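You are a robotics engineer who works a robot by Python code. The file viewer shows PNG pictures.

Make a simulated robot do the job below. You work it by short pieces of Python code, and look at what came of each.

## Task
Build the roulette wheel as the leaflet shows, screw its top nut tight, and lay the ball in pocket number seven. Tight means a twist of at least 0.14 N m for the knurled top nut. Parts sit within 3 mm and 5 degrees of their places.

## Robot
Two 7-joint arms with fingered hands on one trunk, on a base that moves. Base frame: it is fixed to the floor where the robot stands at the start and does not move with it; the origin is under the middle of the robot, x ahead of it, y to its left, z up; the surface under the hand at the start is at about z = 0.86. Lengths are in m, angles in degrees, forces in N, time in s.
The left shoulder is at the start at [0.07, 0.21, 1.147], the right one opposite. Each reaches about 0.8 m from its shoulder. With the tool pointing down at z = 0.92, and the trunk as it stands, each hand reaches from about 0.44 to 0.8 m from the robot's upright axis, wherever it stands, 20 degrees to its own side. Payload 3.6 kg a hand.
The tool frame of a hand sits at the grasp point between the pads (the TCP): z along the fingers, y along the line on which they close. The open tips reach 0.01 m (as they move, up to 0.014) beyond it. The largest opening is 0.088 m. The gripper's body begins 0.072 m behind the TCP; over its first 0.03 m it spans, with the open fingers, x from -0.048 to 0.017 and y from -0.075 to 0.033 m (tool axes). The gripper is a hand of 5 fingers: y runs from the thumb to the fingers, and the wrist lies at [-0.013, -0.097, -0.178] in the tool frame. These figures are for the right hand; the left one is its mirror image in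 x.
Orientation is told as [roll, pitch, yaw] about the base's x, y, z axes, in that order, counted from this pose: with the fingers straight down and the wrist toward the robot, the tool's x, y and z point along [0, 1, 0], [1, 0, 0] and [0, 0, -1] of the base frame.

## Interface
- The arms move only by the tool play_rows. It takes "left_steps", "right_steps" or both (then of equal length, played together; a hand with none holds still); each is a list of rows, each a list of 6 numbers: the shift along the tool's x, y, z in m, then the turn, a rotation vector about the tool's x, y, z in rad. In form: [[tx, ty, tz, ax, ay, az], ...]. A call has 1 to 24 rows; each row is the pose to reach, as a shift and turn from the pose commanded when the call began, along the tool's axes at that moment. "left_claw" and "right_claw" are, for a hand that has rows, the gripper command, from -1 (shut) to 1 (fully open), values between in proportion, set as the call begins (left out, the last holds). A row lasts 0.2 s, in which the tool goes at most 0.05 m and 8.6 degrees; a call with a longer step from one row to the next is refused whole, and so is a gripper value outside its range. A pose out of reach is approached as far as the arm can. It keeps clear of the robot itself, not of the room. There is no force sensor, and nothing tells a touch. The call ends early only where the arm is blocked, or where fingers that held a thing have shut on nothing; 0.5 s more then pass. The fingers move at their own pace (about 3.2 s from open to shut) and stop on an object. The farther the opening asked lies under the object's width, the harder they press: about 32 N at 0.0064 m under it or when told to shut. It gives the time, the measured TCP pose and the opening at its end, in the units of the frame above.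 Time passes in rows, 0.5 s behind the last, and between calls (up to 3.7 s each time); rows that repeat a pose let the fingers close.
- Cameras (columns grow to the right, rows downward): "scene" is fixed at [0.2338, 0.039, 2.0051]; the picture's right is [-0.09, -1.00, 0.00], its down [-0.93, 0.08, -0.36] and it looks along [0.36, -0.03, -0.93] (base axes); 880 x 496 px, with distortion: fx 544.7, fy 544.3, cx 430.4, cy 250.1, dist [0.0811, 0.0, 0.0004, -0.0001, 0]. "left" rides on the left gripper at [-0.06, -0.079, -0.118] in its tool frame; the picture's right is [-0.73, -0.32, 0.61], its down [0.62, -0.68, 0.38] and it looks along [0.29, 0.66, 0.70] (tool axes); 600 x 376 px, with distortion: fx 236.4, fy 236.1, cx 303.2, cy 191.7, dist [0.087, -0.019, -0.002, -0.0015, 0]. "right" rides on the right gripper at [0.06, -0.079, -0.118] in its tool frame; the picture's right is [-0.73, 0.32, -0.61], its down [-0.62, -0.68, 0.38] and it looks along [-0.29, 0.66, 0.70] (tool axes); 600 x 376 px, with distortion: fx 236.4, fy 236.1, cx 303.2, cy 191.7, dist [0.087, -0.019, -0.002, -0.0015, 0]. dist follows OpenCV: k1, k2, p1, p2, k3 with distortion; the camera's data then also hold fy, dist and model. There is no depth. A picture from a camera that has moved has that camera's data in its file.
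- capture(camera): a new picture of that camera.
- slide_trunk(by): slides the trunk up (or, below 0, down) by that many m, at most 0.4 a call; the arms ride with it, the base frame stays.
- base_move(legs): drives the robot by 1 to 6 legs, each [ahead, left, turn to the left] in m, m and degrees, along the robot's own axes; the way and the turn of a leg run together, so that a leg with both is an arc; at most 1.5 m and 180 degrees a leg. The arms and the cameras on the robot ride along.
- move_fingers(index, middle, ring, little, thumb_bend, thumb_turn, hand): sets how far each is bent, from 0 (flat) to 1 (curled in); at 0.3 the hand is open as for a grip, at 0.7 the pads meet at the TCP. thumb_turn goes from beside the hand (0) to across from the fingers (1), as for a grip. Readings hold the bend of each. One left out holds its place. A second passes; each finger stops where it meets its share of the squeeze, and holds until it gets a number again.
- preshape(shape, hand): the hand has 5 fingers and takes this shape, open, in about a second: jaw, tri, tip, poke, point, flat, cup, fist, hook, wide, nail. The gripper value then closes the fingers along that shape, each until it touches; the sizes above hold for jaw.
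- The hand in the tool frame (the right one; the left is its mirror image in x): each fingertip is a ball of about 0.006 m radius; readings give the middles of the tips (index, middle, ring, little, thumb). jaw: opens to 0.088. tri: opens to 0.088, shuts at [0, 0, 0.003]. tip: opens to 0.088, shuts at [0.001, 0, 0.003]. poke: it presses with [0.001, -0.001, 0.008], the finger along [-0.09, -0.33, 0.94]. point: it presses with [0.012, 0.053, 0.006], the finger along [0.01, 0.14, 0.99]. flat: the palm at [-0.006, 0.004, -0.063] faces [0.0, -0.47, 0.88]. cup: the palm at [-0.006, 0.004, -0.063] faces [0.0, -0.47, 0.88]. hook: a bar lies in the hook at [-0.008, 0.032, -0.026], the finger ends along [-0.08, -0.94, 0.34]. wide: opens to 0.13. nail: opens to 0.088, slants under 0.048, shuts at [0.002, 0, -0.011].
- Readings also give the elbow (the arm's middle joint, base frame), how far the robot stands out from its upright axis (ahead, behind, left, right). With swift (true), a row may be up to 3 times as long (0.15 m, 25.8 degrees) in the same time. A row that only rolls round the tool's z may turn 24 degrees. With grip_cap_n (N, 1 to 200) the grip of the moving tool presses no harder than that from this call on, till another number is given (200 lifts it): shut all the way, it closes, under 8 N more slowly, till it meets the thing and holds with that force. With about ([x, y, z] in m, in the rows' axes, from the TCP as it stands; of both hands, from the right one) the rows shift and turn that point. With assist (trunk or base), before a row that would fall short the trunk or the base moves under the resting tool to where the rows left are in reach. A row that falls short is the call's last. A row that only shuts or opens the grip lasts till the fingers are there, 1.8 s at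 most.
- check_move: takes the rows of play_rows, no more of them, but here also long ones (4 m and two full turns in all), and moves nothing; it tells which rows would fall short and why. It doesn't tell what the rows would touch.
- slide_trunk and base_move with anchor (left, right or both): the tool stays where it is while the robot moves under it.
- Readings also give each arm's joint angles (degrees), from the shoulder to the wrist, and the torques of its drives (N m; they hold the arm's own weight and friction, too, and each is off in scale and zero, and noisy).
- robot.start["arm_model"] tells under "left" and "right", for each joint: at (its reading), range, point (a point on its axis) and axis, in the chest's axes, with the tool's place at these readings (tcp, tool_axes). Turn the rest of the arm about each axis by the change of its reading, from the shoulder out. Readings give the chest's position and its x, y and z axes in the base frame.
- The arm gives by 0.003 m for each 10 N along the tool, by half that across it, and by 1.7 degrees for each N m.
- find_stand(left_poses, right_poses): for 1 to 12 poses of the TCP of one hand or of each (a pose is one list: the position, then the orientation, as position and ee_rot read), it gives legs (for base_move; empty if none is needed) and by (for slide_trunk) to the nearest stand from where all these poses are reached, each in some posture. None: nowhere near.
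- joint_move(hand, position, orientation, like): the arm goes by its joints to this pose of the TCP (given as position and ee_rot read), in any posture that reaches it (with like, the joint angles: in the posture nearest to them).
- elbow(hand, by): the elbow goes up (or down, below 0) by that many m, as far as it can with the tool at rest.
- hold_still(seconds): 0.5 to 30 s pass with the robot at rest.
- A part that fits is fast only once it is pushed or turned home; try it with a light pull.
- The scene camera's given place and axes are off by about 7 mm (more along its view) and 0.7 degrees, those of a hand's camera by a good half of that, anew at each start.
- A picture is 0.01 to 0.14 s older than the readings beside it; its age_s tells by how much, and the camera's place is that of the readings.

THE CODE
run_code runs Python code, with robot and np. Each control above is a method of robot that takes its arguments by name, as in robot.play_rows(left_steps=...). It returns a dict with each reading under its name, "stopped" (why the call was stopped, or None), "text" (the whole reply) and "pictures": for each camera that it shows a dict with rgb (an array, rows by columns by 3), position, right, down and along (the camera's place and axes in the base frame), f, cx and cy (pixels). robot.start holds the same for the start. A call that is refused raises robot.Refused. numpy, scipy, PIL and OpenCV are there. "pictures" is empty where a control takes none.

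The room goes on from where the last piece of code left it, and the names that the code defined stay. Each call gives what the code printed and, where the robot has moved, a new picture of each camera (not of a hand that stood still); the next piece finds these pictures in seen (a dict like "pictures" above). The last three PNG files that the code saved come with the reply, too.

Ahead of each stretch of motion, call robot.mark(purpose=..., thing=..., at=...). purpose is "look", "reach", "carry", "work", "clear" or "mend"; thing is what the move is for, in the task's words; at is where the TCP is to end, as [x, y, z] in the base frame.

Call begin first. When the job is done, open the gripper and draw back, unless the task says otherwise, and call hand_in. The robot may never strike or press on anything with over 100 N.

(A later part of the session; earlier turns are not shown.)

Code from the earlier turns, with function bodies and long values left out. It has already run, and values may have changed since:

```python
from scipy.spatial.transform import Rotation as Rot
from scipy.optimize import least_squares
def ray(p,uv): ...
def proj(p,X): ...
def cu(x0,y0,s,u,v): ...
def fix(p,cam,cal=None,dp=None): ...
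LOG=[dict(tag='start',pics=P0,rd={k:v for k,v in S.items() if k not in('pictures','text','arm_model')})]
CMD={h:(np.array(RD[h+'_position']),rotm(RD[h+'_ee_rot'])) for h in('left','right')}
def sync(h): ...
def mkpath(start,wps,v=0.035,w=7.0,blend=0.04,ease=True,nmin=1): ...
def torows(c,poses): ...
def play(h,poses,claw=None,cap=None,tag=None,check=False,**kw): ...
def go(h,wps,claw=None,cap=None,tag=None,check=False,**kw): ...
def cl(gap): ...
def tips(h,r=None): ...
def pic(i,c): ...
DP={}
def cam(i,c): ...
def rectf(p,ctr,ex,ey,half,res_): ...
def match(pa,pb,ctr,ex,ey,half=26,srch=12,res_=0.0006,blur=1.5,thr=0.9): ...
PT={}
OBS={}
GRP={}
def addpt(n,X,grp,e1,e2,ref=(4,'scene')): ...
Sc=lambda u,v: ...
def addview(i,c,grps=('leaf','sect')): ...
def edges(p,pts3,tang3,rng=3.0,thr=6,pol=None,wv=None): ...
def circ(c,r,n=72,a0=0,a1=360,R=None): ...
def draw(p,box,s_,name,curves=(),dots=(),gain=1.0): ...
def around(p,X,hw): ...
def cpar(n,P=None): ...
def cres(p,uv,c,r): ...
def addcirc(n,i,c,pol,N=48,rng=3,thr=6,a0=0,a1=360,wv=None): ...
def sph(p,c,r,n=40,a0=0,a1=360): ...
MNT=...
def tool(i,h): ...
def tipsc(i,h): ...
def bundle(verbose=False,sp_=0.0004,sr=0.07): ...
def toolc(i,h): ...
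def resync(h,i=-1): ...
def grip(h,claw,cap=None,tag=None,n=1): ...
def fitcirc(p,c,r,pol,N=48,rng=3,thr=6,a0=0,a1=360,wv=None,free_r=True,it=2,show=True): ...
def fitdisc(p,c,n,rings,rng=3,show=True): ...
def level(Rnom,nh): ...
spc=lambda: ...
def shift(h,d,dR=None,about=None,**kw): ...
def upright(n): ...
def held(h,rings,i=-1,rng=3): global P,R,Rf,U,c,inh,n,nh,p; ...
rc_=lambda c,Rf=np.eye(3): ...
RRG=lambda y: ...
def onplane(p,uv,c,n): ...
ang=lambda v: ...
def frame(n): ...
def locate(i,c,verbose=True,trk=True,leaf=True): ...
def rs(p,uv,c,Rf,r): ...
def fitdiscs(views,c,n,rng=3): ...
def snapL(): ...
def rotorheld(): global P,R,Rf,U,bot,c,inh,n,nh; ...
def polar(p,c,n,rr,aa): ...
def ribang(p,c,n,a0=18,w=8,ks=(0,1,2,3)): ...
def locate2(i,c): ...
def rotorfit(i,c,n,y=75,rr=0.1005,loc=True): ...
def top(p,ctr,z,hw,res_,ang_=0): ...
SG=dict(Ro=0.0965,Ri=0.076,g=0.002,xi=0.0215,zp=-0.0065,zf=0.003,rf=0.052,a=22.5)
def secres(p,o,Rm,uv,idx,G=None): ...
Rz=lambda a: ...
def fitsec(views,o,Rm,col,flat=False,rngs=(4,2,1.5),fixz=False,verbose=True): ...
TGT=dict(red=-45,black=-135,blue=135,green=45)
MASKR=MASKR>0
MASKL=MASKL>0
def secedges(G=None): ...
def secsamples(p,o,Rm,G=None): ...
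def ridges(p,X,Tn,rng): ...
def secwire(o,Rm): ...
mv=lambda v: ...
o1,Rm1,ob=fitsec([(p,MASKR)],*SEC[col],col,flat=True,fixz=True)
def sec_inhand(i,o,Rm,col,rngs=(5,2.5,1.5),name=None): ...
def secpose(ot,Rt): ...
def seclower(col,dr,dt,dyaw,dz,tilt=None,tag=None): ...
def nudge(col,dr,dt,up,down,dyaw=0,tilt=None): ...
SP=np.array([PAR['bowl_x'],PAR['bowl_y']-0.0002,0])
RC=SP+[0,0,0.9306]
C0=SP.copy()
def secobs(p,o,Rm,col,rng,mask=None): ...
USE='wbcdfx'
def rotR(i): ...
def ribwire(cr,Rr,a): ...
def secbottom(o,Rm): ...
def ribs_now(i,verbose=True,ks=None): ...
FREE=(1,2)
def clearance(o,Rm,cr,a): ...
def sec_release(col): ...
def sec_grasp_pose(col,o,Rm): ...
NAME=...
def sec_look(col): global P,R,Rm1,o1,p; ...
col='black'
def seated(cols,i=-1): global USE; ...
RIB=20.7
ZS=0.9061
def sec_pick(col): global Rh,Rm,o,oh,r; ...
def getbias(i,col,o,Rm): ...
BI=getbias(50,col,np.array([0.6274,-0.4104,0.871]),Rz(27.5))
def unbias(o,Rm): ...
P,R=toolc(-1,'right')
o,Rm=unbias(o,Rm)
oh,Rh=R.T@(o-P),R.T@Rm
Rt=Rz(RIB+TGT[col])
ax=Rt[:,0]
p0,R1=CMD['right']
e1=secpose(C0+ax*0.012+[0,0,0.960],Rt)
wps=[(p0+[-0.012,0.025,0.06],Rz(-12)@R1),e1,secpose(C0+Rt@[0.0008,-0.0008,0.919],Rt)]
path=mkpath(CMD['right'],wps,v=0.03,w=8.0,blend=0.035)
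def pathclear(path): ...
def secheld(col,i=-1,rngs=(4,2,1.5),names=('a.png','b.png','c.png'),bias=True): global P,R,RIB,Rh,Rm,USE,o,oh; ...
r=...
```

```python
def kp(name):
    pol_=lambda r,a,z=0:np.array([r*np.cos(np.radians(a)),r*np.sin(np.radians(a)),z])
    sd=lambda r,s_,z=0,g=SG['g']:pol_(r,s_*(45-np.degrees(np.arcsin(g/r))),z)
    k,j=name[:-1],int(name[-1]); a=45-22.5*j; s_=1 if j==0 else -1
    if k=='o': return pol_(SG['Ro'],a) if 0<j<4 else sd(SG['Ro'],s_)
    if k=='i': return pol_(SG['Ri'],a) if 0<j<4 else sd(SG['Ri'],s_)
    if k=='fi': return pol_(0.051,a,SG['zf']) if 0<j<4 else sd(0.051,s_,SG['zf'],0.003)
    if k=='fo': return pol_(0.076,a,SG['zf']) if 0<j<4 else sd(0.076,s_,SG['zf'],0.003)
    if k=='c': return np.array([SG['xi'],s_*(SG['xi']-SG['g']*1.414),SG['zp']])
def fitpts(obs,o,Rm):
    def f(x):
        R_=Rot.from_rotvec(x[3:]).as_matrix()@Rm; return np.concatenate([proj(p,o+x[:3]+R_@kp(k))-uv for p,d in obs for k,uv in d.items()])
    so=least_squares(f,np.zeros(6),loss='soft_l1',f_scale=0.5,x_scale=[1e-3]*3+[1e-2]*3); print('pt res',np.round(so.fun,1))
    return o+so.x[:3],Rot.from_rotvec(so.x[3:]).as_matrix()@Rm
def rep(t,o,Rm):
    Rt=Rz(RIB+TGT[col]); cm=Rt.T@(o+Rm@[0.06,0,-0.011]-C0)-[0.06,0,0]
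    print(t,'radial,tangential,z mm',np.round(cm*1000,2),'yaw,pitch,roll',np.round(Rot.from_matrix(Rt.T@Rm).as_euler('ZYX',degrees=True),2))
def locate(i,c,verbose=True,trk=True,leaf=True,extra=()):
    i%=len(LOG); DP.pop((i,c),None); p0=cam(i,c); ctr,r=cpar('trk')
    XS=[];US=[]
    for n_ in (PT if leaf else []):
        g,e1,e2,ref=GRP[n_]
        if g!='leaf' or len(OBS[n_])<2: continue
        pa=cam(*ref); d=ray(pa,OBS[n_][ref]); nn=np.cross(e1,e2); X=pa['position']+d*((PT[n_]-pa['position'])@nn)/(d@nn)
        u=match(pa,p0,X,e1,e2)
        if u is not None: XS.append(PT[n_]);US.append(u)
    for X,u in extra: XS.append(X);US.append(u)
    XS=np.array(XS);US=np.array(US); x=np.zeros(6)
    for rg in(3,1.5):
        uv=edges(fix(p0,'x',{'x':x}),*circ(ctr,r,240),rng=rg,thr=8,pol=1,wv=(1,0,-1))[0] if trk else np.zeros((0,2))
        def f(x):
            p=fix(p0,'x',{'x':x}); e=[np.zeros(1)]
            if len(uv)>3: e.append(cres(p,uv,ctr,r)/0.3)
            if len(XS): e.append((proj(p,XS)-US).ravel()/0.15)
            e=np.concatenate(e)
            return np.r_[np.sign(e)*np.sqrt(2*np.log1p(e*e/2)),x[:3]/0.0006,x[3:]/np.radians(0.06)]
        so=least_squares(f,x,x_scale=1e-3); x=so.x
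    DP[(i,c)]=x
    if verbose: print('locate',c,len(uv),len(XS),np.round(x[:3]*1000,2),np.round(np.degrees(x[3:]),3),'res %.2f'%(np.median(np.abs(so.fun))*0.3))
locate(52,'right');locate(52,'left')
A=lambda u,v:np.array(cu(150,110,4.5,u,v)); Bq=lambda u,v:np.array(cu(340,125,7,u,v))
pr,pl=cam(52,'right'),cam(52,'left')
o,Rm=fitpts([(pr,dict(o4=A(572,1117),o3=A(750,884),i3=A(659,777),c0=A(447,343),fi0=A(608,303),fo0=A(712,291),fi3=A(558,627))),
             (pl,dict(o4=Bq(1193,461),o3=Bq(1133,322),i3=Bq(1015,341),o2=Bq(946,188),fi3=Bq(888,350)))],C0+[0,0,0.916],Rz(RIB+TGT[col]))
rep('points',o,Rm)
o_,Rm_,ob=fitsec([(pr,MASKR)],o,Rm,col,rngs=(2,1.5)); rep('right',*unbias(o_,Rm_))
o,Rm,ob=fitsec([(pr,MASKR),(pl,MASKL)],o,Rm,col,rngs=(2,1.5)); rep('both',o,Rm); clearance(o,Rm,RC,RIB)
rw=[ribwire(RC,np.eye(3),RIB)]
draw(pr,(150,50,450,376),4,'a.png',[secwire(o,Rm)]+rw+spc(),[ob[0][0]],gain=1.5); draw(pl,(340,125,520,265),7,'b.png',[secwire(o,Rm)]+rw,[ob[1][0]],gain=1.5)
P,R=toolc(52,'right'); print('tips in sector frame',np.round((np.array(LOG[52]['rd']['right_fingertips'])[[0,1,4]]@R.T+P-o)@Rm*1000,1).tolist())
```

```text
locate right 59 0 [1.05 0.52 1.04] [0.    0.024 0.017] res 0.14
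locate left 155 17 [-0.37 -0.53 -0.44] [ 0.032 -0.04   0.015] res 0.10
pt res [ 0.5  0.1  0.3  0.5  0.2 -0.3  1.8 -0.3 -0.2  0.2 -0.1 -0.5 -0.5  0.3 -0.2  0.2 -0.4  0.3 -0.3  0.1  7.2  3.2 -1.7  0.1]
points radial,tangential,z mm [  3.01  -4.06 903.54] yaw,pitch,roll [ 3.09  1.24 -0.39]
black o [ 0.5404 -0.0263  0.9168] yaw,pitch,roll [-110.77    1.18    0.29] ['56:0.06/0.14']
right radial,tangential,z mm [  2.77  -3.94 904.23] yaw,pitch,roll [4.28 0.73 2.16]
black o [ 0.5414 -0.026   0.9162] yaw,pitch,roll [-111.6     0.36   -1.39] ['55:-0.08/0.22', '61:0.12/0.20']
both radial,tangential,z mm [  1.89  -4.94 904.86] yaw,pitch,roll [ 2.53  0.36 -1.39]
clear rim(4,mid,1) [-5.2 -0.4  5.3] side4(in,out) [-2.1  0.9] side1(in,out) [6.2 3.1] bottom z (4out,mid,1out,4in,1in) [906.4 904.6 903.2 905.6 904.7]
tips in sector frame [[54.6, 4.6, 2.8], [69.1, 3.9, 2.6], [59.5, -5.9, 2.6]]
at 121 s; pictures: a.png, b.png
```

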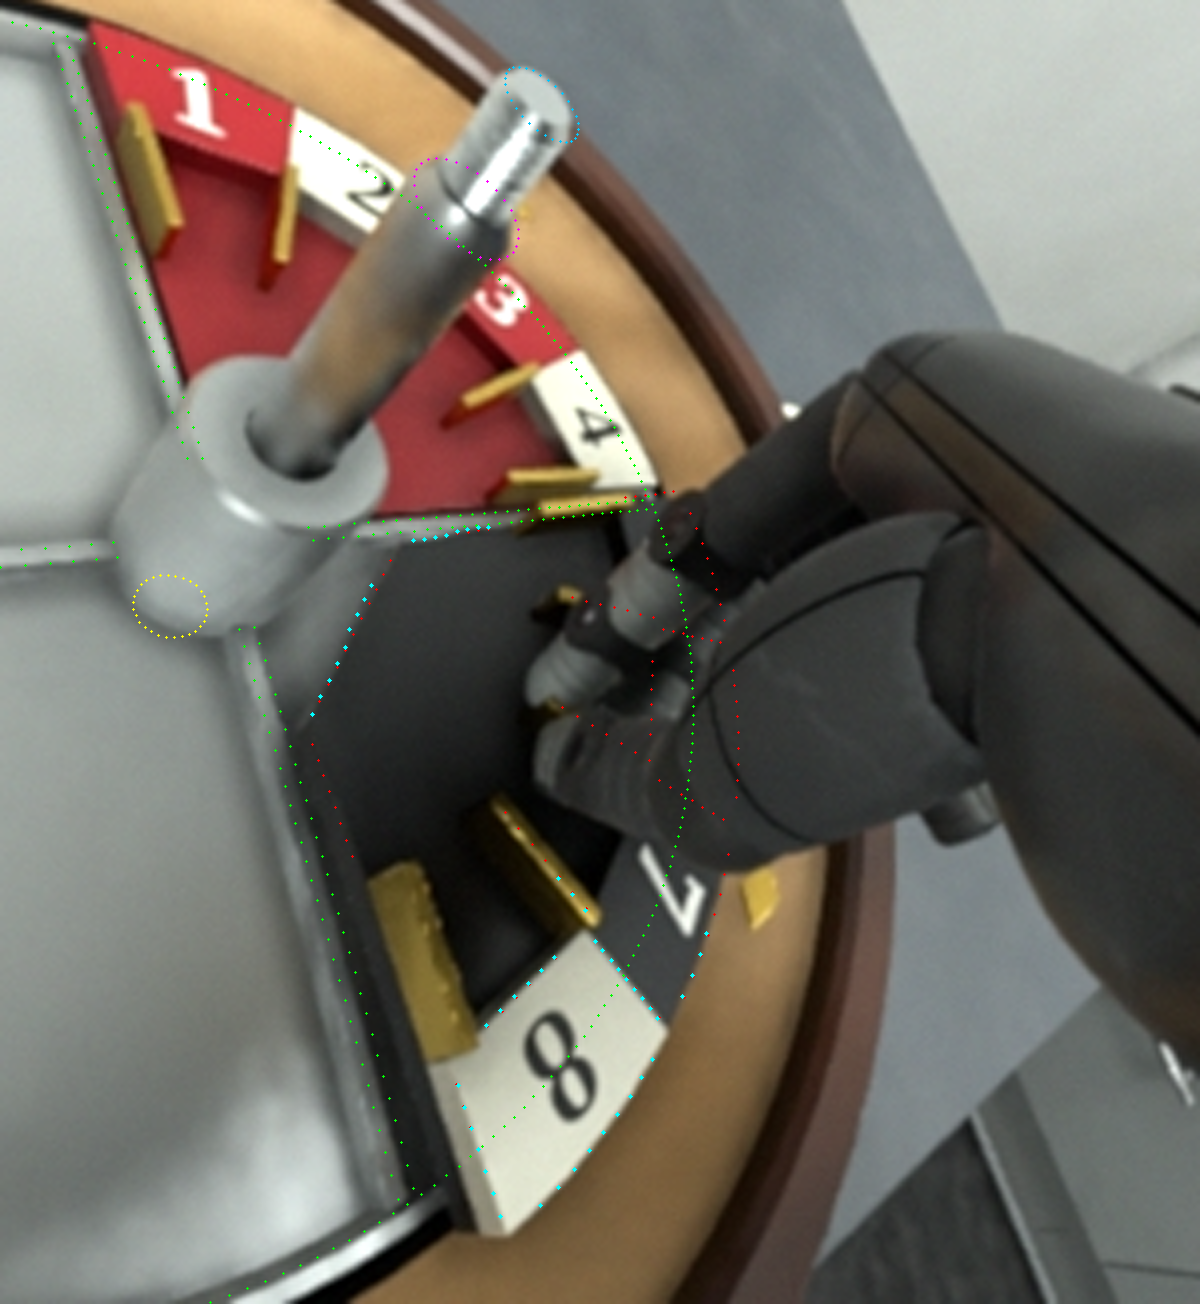

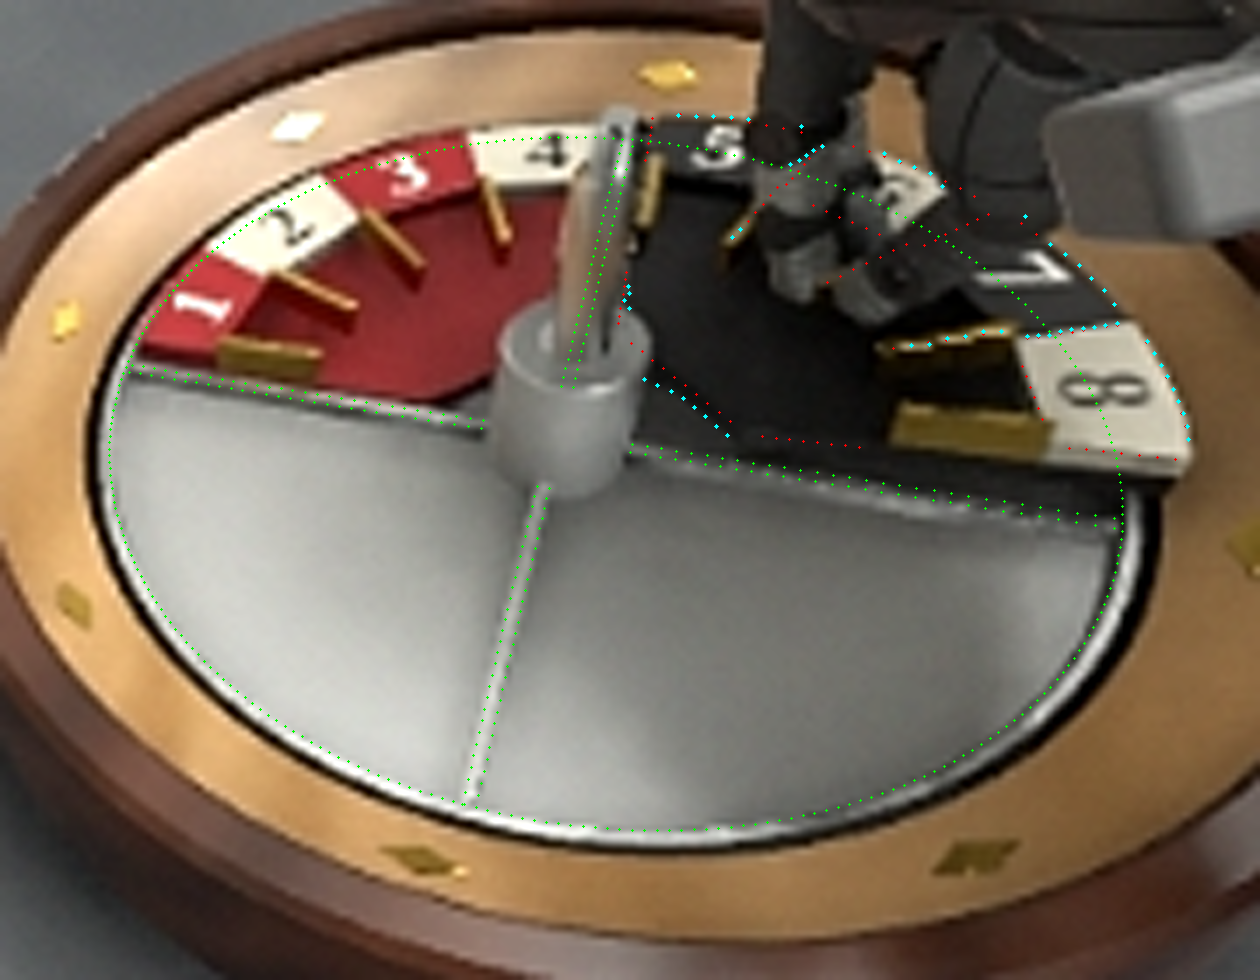

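```python
RIB=20.6
def secmove(o,Rm,z,dr=0.0,dt=0.0,lev=0.6,tag=None,extra_down=0):
    """move the held sector from its measured pose to its quarter, bottom middle at height z"""
    Rt=Rz(RIB+TGT[col]); m=o+Rm@[0.06,0,-0.011]; mt=C0+Rt@[0.06+dr,dt,z]
    e=Rot.from_matrix(Rt@Rm.T).as_rotvec()*[lev,lev,1]; dR=Rot.from_rotvec(e).as_matrix()
    P,R=toolc(-1,'right'); p0,R1=CMD['right']; p1=p0+(mt-m)+(m-P)-dR@(m-P); R2=dR@R1; dz=p1[2]-p0[2]
    print('move mm',np.round((p1-p0)*1000,1),'turn',np.round(np.degrees(e),1))
    wps=[(p1-[0,0,dz*0.85],R2),(p1,R2)] if dz<-0.004 else [(p1,R2)]
    r=go('right',wps,v=0.004,w=2.5,blend=0.0015,tag=tag or col+' moved'); snapL(); return r
def secboth(i=-1,names=('a.png','b.png'),use=None,scene=False,rngs=(3,2,1.5)):
    global P,R,oh,Rh,o,Rm,USE,pr,pl
    locate(i,'right');locate(i,'left'); P,R=toolc(i,'right'); pr,pl=cam(i,'right'),cam(i,'left'); o,Rm=P+R@oh,R@Rh
    print('track',np.round((P-CMD['right'][0])*1000,1)); rep('hand',o,Rm)
    if FREE: print('rib',ribs_now(i))
    U0=USE; USE=use or USE
    o,Rm,ob=fitsec([(pr,MASKR),(pl,MASKL)]+([cam(i,'scene')] if scene else []),o,Rm,col,rngs=rngs); rep('both',o,Rm); clearance(o,Rm,RC,RIB); USE=U0
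    oh,Rh=R.T@(o-P),R.T@Rm; rw=[ribwire(RC,np.eye(3),RIB)]
    if names[0]: draw(pr,(150,110,450,376),4.5,names[0],[secwire(o,Rm)]+rw,gain=1.5)
    if names[1]: draw(pl,(340,125,520,265),7,names[1],[secwire(o,Rm)]+rw,gain=1.4)
oh,Rh=R.T@(o-P),R.T@Rm
Rt=Rz(20.875+TGT[col]); Re=Rt@Rot.from_euler('ZYX',[3.0,0.7,-0.7],degrees=True).as_matrix(); oe=C0+Rt@[0.0623,-0.0045,0.9043]-Re@[0.06,0,-0.011]
r=secmove(oe,Re,0.903,dr=0.0003)
secboth()
```

```text
move mm [ 4.6  0.3 -1.3] turn [-0.5 -0.2 -3.3]
n=3 t=121.5 pos [ 0.5255 -0.0833  0.9196] rot [0.6, -1.6, -31.8] err mm [-2.1 -0.8 -3.9] deg [-0.   0.3  0.3] gap 0.0012
   q [93.0, -1.8, -137.4, 106.5, 66.0, -81.4, 169.2] tau [15.98, 0.5, 4.41, 0.23, -0.13, -0.47, 0.08] chest z 1.3151
log 53 black moved
locate right 62 0 [-0.08  0.29  0.34] [ 0.006 -0.014  0.018] res 0.12
locate left 164 17 [-0.31 -0.5  -0.4 ] [ 0.028 -0.045  0.02 ] res 0.10
track [-2.8  0.1 -3.8]
hand radial,tangential,z mm [ -0.06   0.17 903.06] yaw,pitch,roll [-0.27 -0.23 -1.31]
ribs [(21.0, 11.1), (21.9, 4.2)]
rib 21.2
black o [ 0.55   -0.0287  0.9118] yaw,pitch,roll [-115.25   -0.86   -1.63] ['50:0.00/0.14', '57:0.14/0.26']
both radial,tangential,z mm [  1.08   0.51 901.7 ] yaw,pitch,roll [-0.85 -0.86 -1.63]
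clear rim(4,mid,1) [ 1.6  0.3 -0.4] side4(in,out) [2. 1.] side1(in,out) [0.8 1.9] bottom z (4out,mid,1out,4in,1in) [903.7 902.2 900.  901.6 900.6]
at 121 s; pictures: scene, right, a.png, b.png
```

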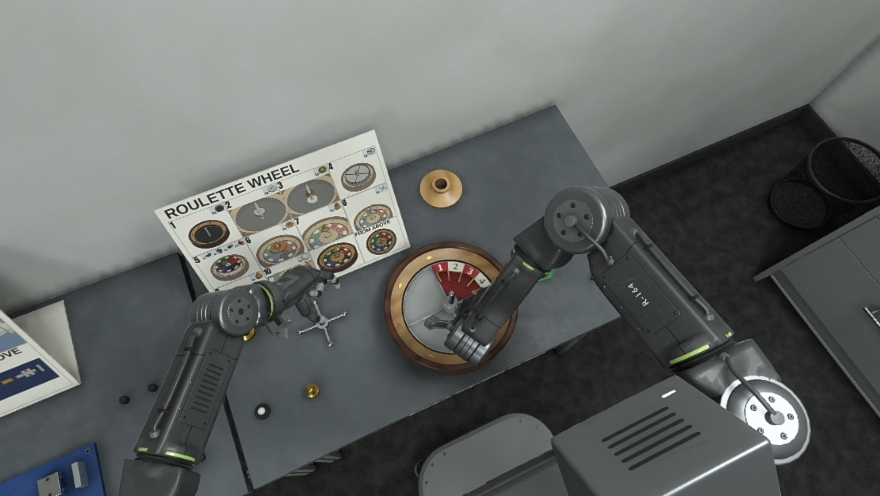

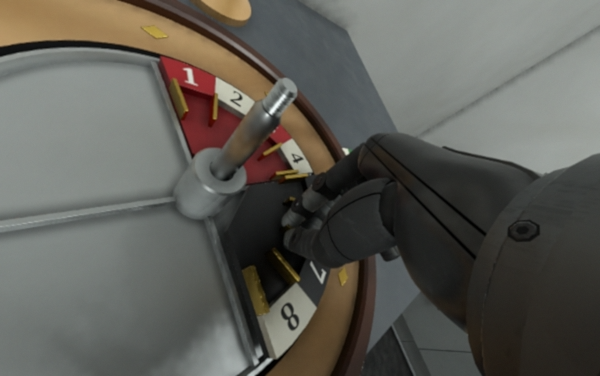

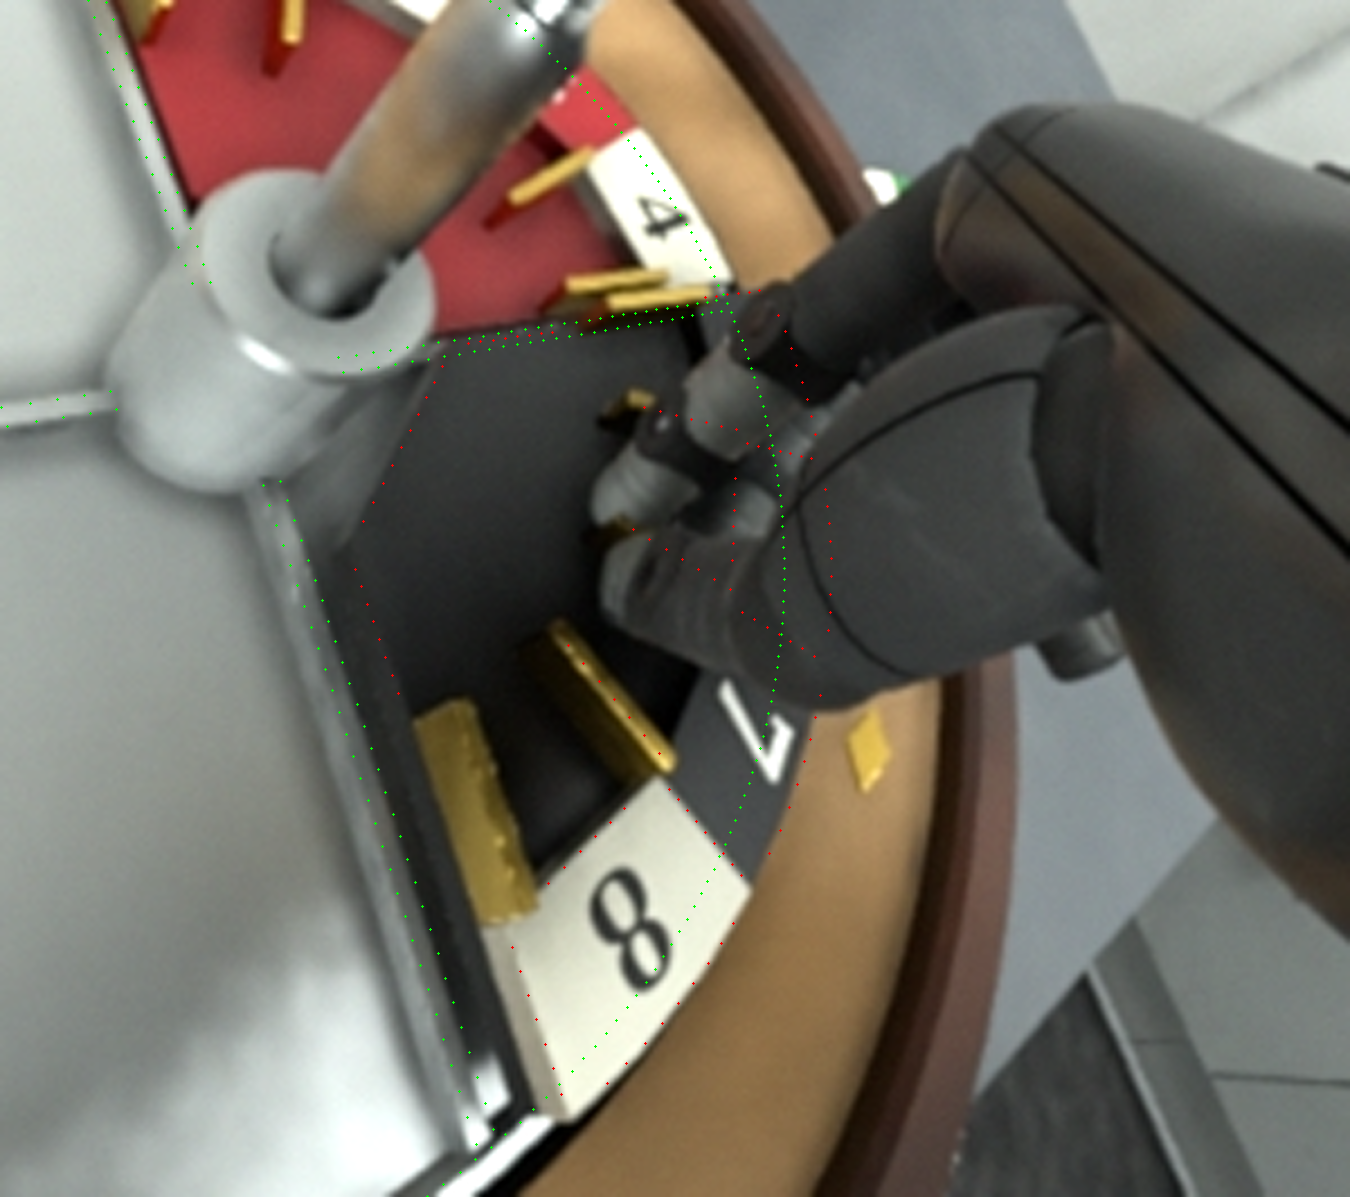

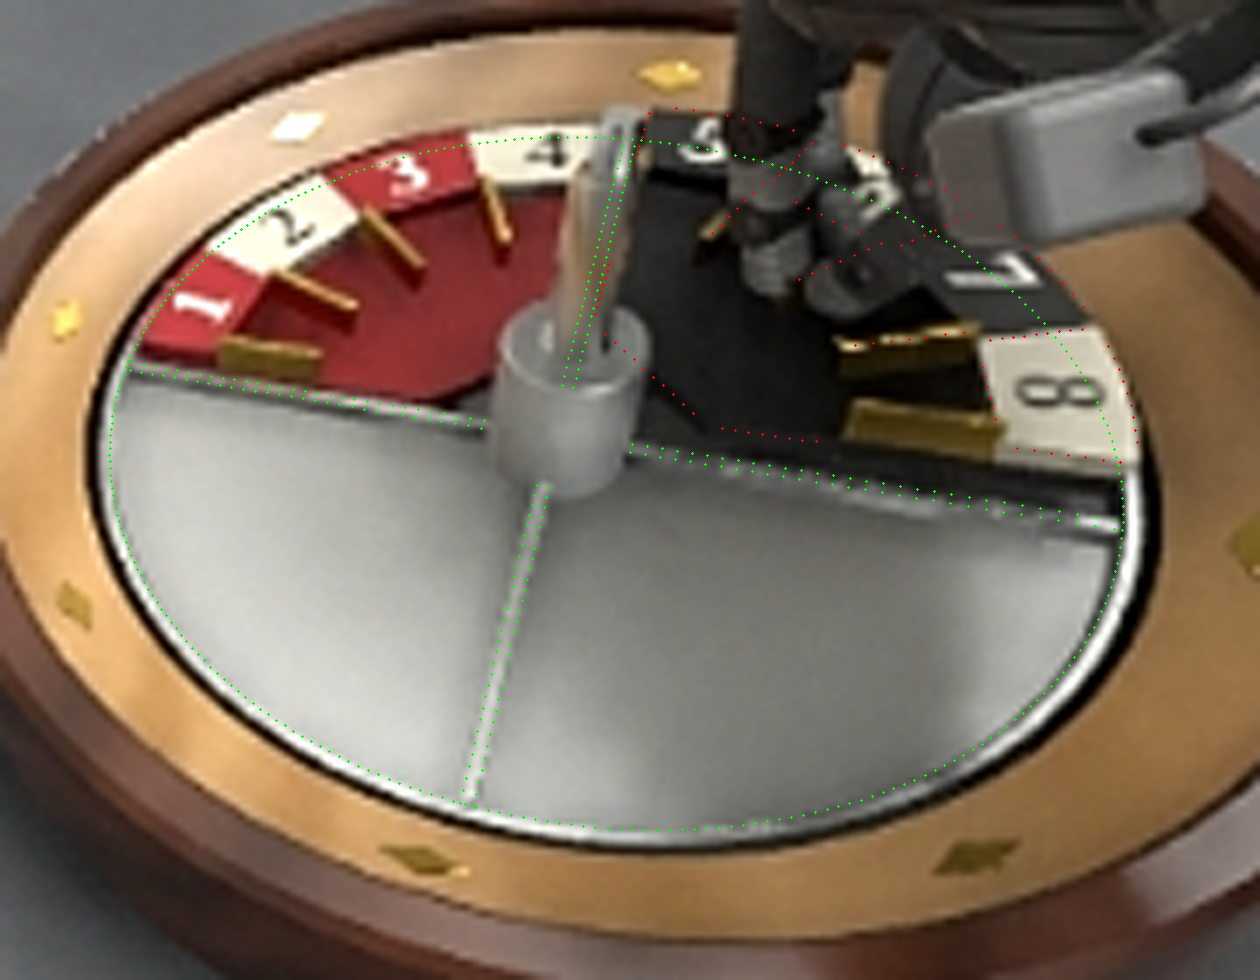

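```python
P,R=toolc(53,'right')
r=seclower(col,-0.0003,-0.0004,0.1,-0.0068)
secboth(use='wbfx',rngs=(3,2,1.5))
```

```text
n=4 t=122.5 pos [ 0.5269 -0.0831  0.9127] rot [0.6, -1.6, -31.9] err mm [-0.5 -1.  -4. ] deg [-0.   0.3  0.1] gap 0.0011
   q [92.1, -2.1, -137.8, 105.4, 65.5, -81.2, 169.1] tau [15.24, -0.47, 3.93, 0.26, -0.26, -0.27, 0.08] chest z 1.3151
log 54 black lowered
[[0.0062, 0.0033, 0.0031], [-0.0082, 0.0044, 0.0031], [-0.0206, -0.003, -0.0546], [-0.0314, -0.0047, -0.0589], [0.0001, -0.0065, 0.0027]]
locate right 80 0 [ 0.06 -0.46 -0.21] [-0.04  -0.058 -0.006] res 0.21
locate left 182 17 [-0.56 -0.58 -0.44] [ 0.016 -0.013  0.007] res 0.10
track [-1.8  0.3 -2.3]
hand radial,tangential,z mm [  0.17   0.93 896.41] yaw,pitch,roll [-0.99 -0.83 -1.58]
ribs [(20.9, 10.7), (20.5, 4.6)]
rib 20.575
black o [ 0.5449 -0.0247  0.9185] yaw,pitch,roll [-112.2     6.07    3.48] ['21:-0.01/0.07', '28:0.08/0.11']
both radial,tangential,z mm [ -2.19  -1.69 901.25] yaw,pitch,roll [2.2  6.07 3.48]
clear rim(4,mid,1) [0.6 3.8 5.5] side4(in,out) [-2.5 -0.3] side1(in,out) [ 1.1 -1.4] bottom z (4out,mid,1out,4in,1in) [896.2 897.5 904.3 904.2 906.5]
at 122 s; pictures: scene, right, a.png, b.png
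```

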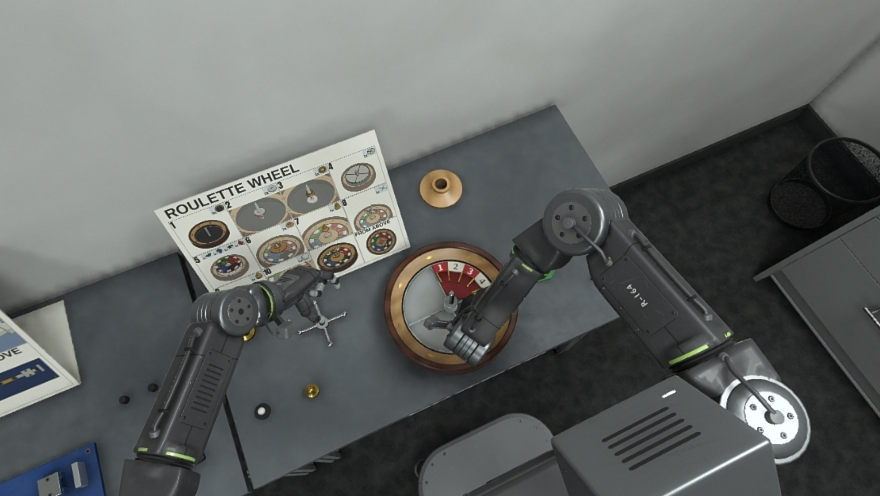

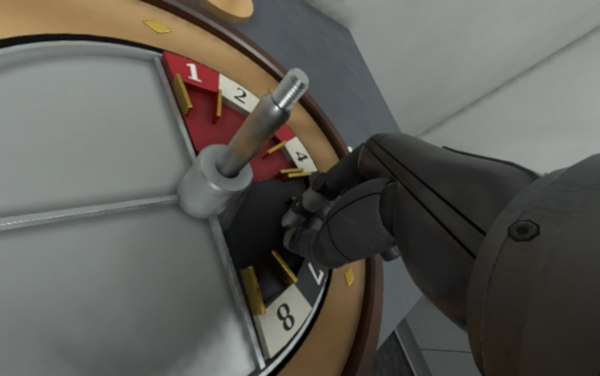

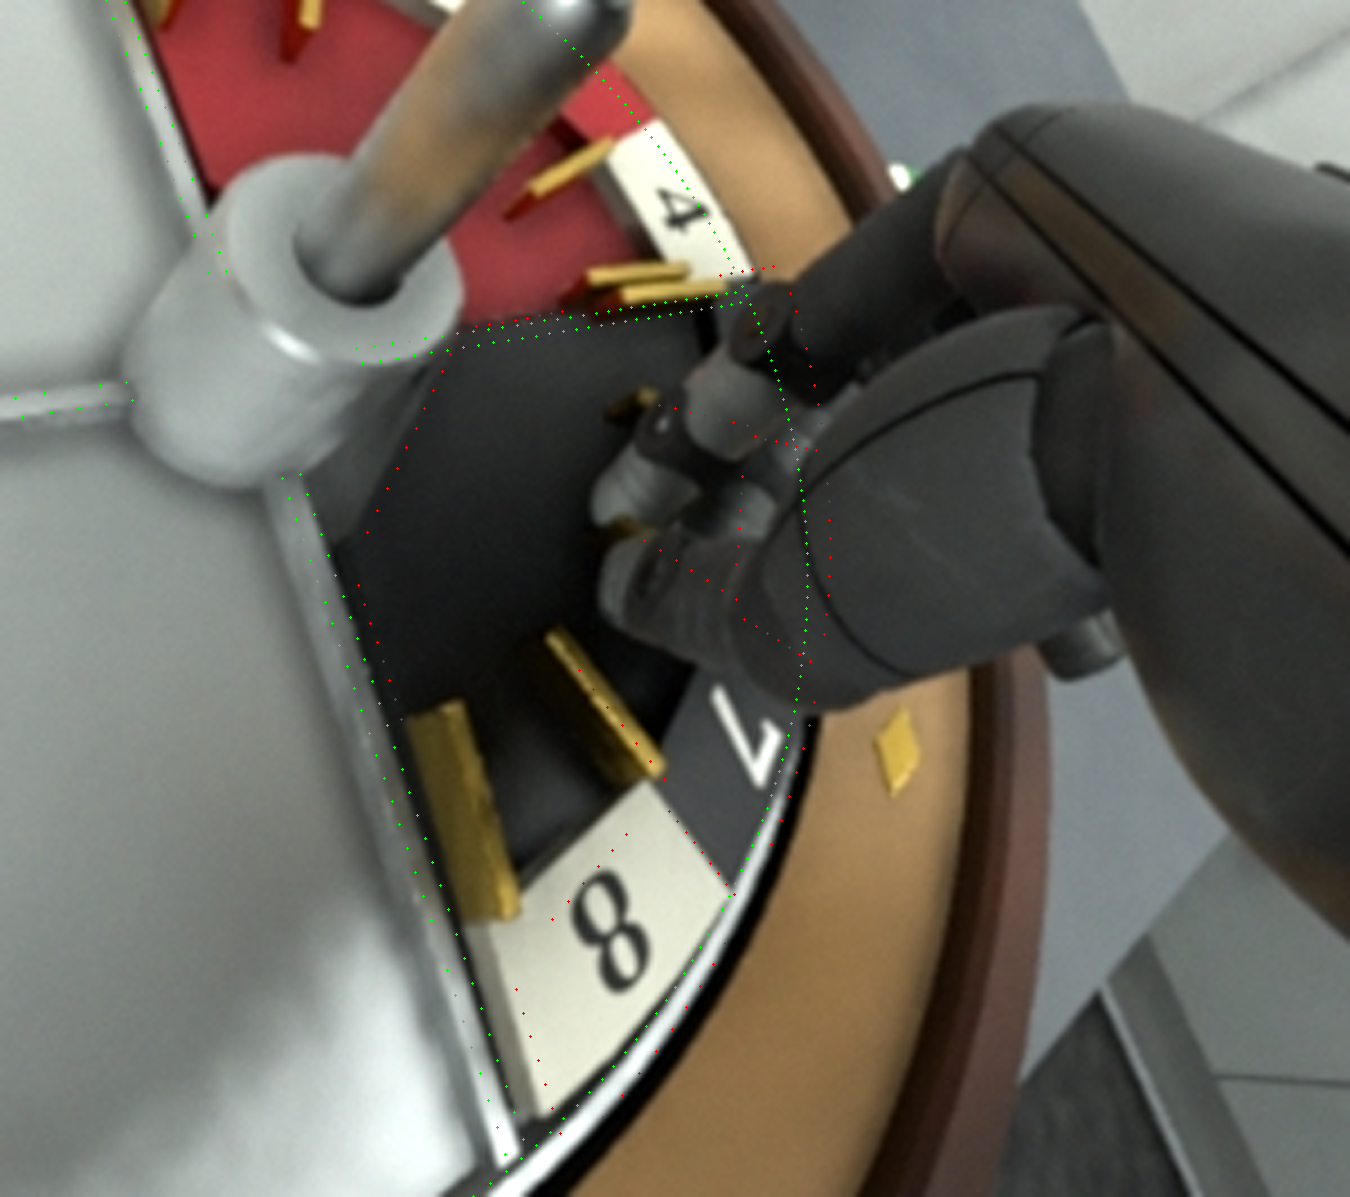

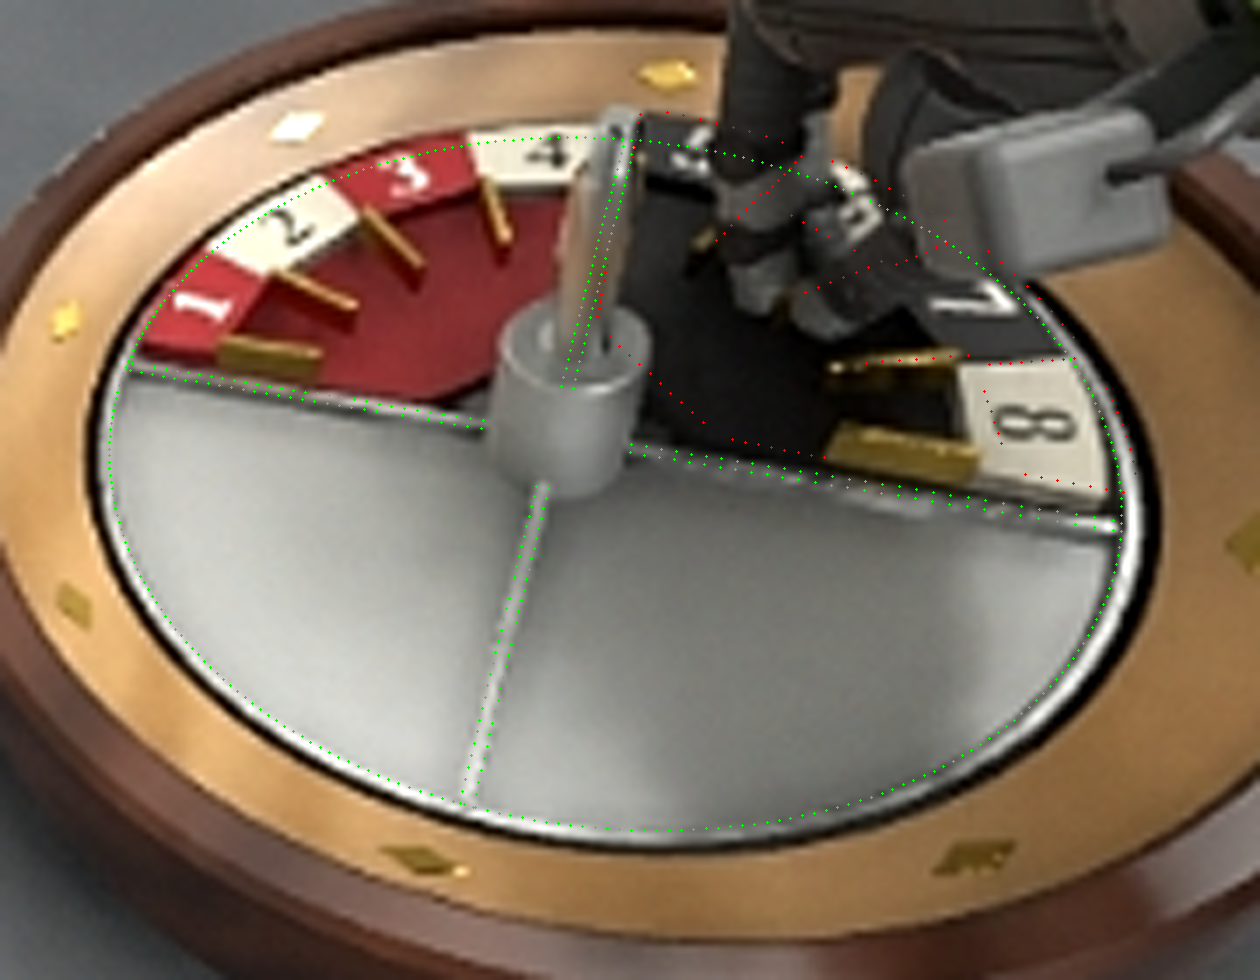

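```python
o,Rm=fitpts([(pr,dict(o4=A(540,1113),o3=A(731,890),i3=A(648,783),fi0=A(617,297),fo0=A(724,287),fi3=A(553,633))),
             (pl,dict(o4=Bq(1108,493),o3=Bq(1066,359),i3=Bq(957,367),o0=Bq(642,115)))],C0+[0,0,0.909],Rz(RIB+TGT[col]))
rep('points',o,Rm); clearance(o,Rm,RC,RIB)
oh,Rh=R.T@(o-P),R.T@Rm
fitsec([(pr,MASKR),(pl,MASKL)],C0+[0,0,ZS],Rz(RIB-45),'red',rngs=(2,1.5))
draw(pr,(225,140,335,215),12,'a.png',[secbottom(o,Rm)],gain=2.2)
draw(cam(-1,'scene'),(440,270,505,325),16,'b.png',[secwire(o,Rm)],gain=2)
```

```text
pt res [ 1.5  0.2 -0.2 -0.1 -0.3 -1.   0.3  0.6 -0.2 -0.2 -0.2 -0.4  0.1  0.9  0.6  0.3  0.1  0.3  0.2 -0.5]
points radial,tangential,z mm [ -0.33   1.92 896.  ] yaw,pitch,roll [-0.29  3.57  2.86]
clear rim(4,mid,1) [ 3.4  1.7 -0. ] side4(in,out) [1.9 1.4] side1(in,out) [-0.9 -0.5] bottom z (4out,mid,1out,4in,1in) [892.1 893.8 898.7 897.5 899.3]
red o [ 0.549  -0.0277  0.906 ] yaw,pitch,roll [-24.38   0.35   0.46] ['70:0.00/0.11', '79:0.03/0.11']
at 122 s; pictures: a.png, b.png
```

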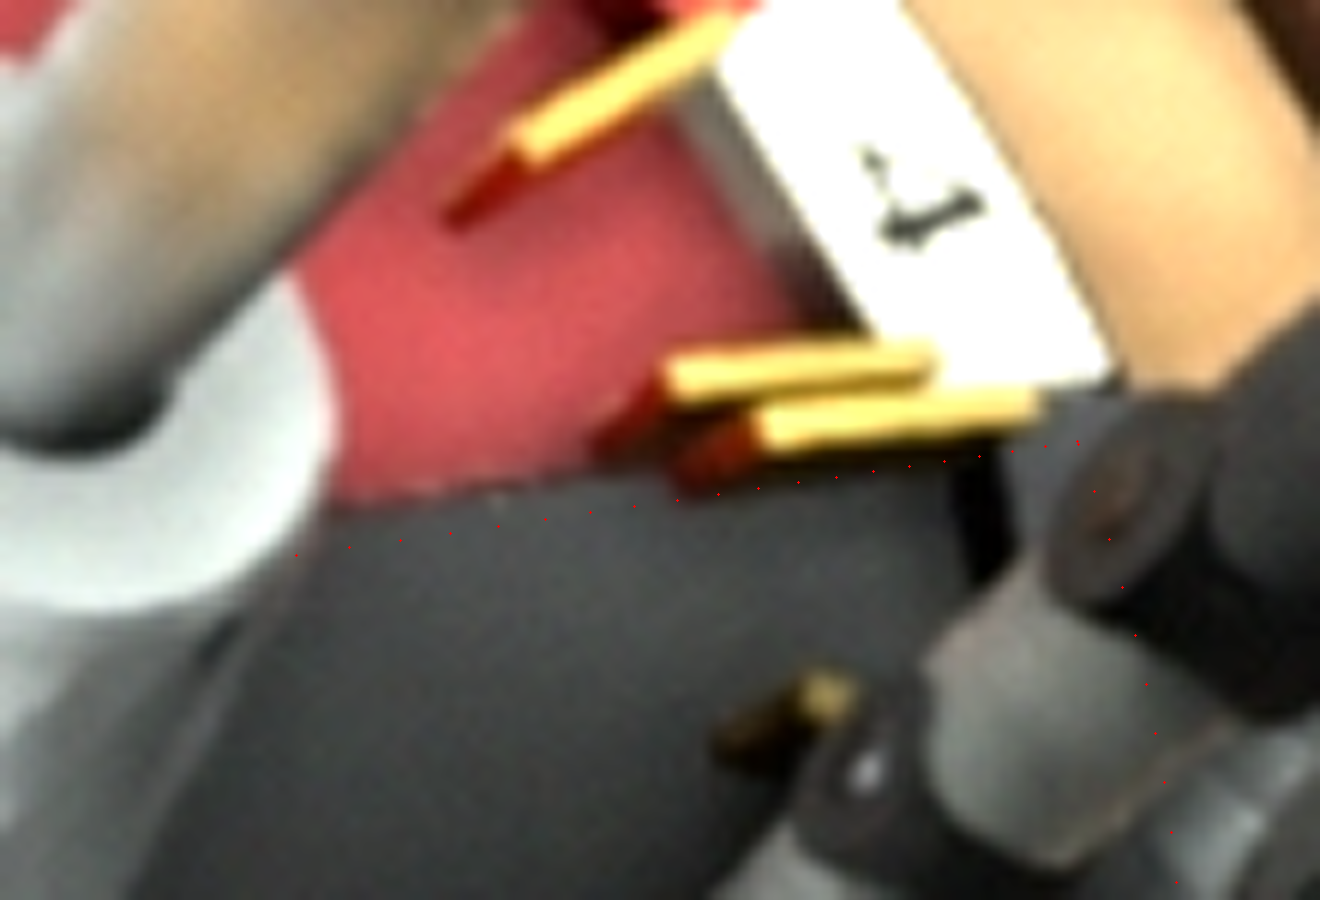

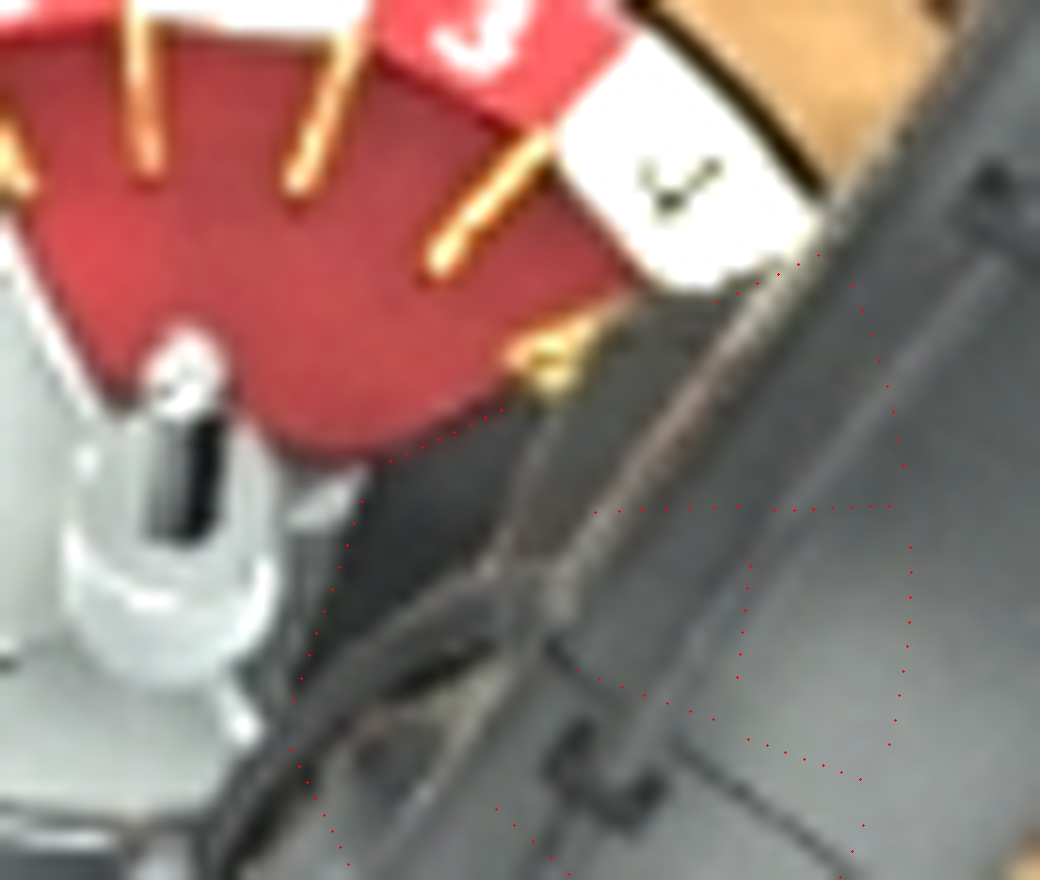

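```python
r=nudge(col,0.0012,-0.0021,0.0025,0.0032)
secboth(use='bf',rngs=(3,2,1.5))
```

```text
n=4 t=123.6 pos [ 0.5253 -0.0833  0.9133] rot [0.6, -1.6, -31.8] err mm [ 0.3 -1.  -2.7] deg [-0.   0.3  0.2] gap 0.0011
   q [91.9, -2.1, -137.7, 105.7, 65.3, -81.4, 169.4] tau [16.05, -0.37, 4.15, 0.23, -0.3, -0.51, 0.08] chest z 1.3151
log 55 black nudged
[[0.0062, 0.0033, 0.0031], [-0.0082, 0.0044, 0.0031], [-0.0206, -0.003, -0.0546], [-0.0314, -0.0047, -0.0589], [0.0001, -0.0065, 0.0027]]
locate right 80 0 [0.09 0.42 1.35] [-0.064 -0.028 -0.026] res 0.20
locate left 173 18 [-0.42 -0.46 -0.42] [ 0.034 -0.044  0.014] res 0.09
track [-1.6  0.1 -2.4]
hand radial,tangential,z mm [  0.92   0.09 895.21] yaw,pitch,roll [-0.32  3.52  2.83]
ribs [(21.1, 11.3), (19.9, 2.8)]
rib 21.3
black o [ 0.5477 -0.0267  0.9094] yaw,pitch,roll [-116.3    -3.99    4.12] ['12:0.01/0.04', '22:0.03/0.11']
both radial,tangential,z mm [  0.76  -2.45 902.6 ] yaw,pitch,roll [-1.9  -3.99  4.12]
clear rim(4,mid,1) [0.4 0.6 1.4] side4(in,out) [ 0.1 -2. ] side1(in,out) [2.5 4.6] bottom z (4out,mid,1out,4in,1in) [898.5 905.2 908.  898.6 901.2]
at 124 s; pictures: scene, a.png, b.png
```

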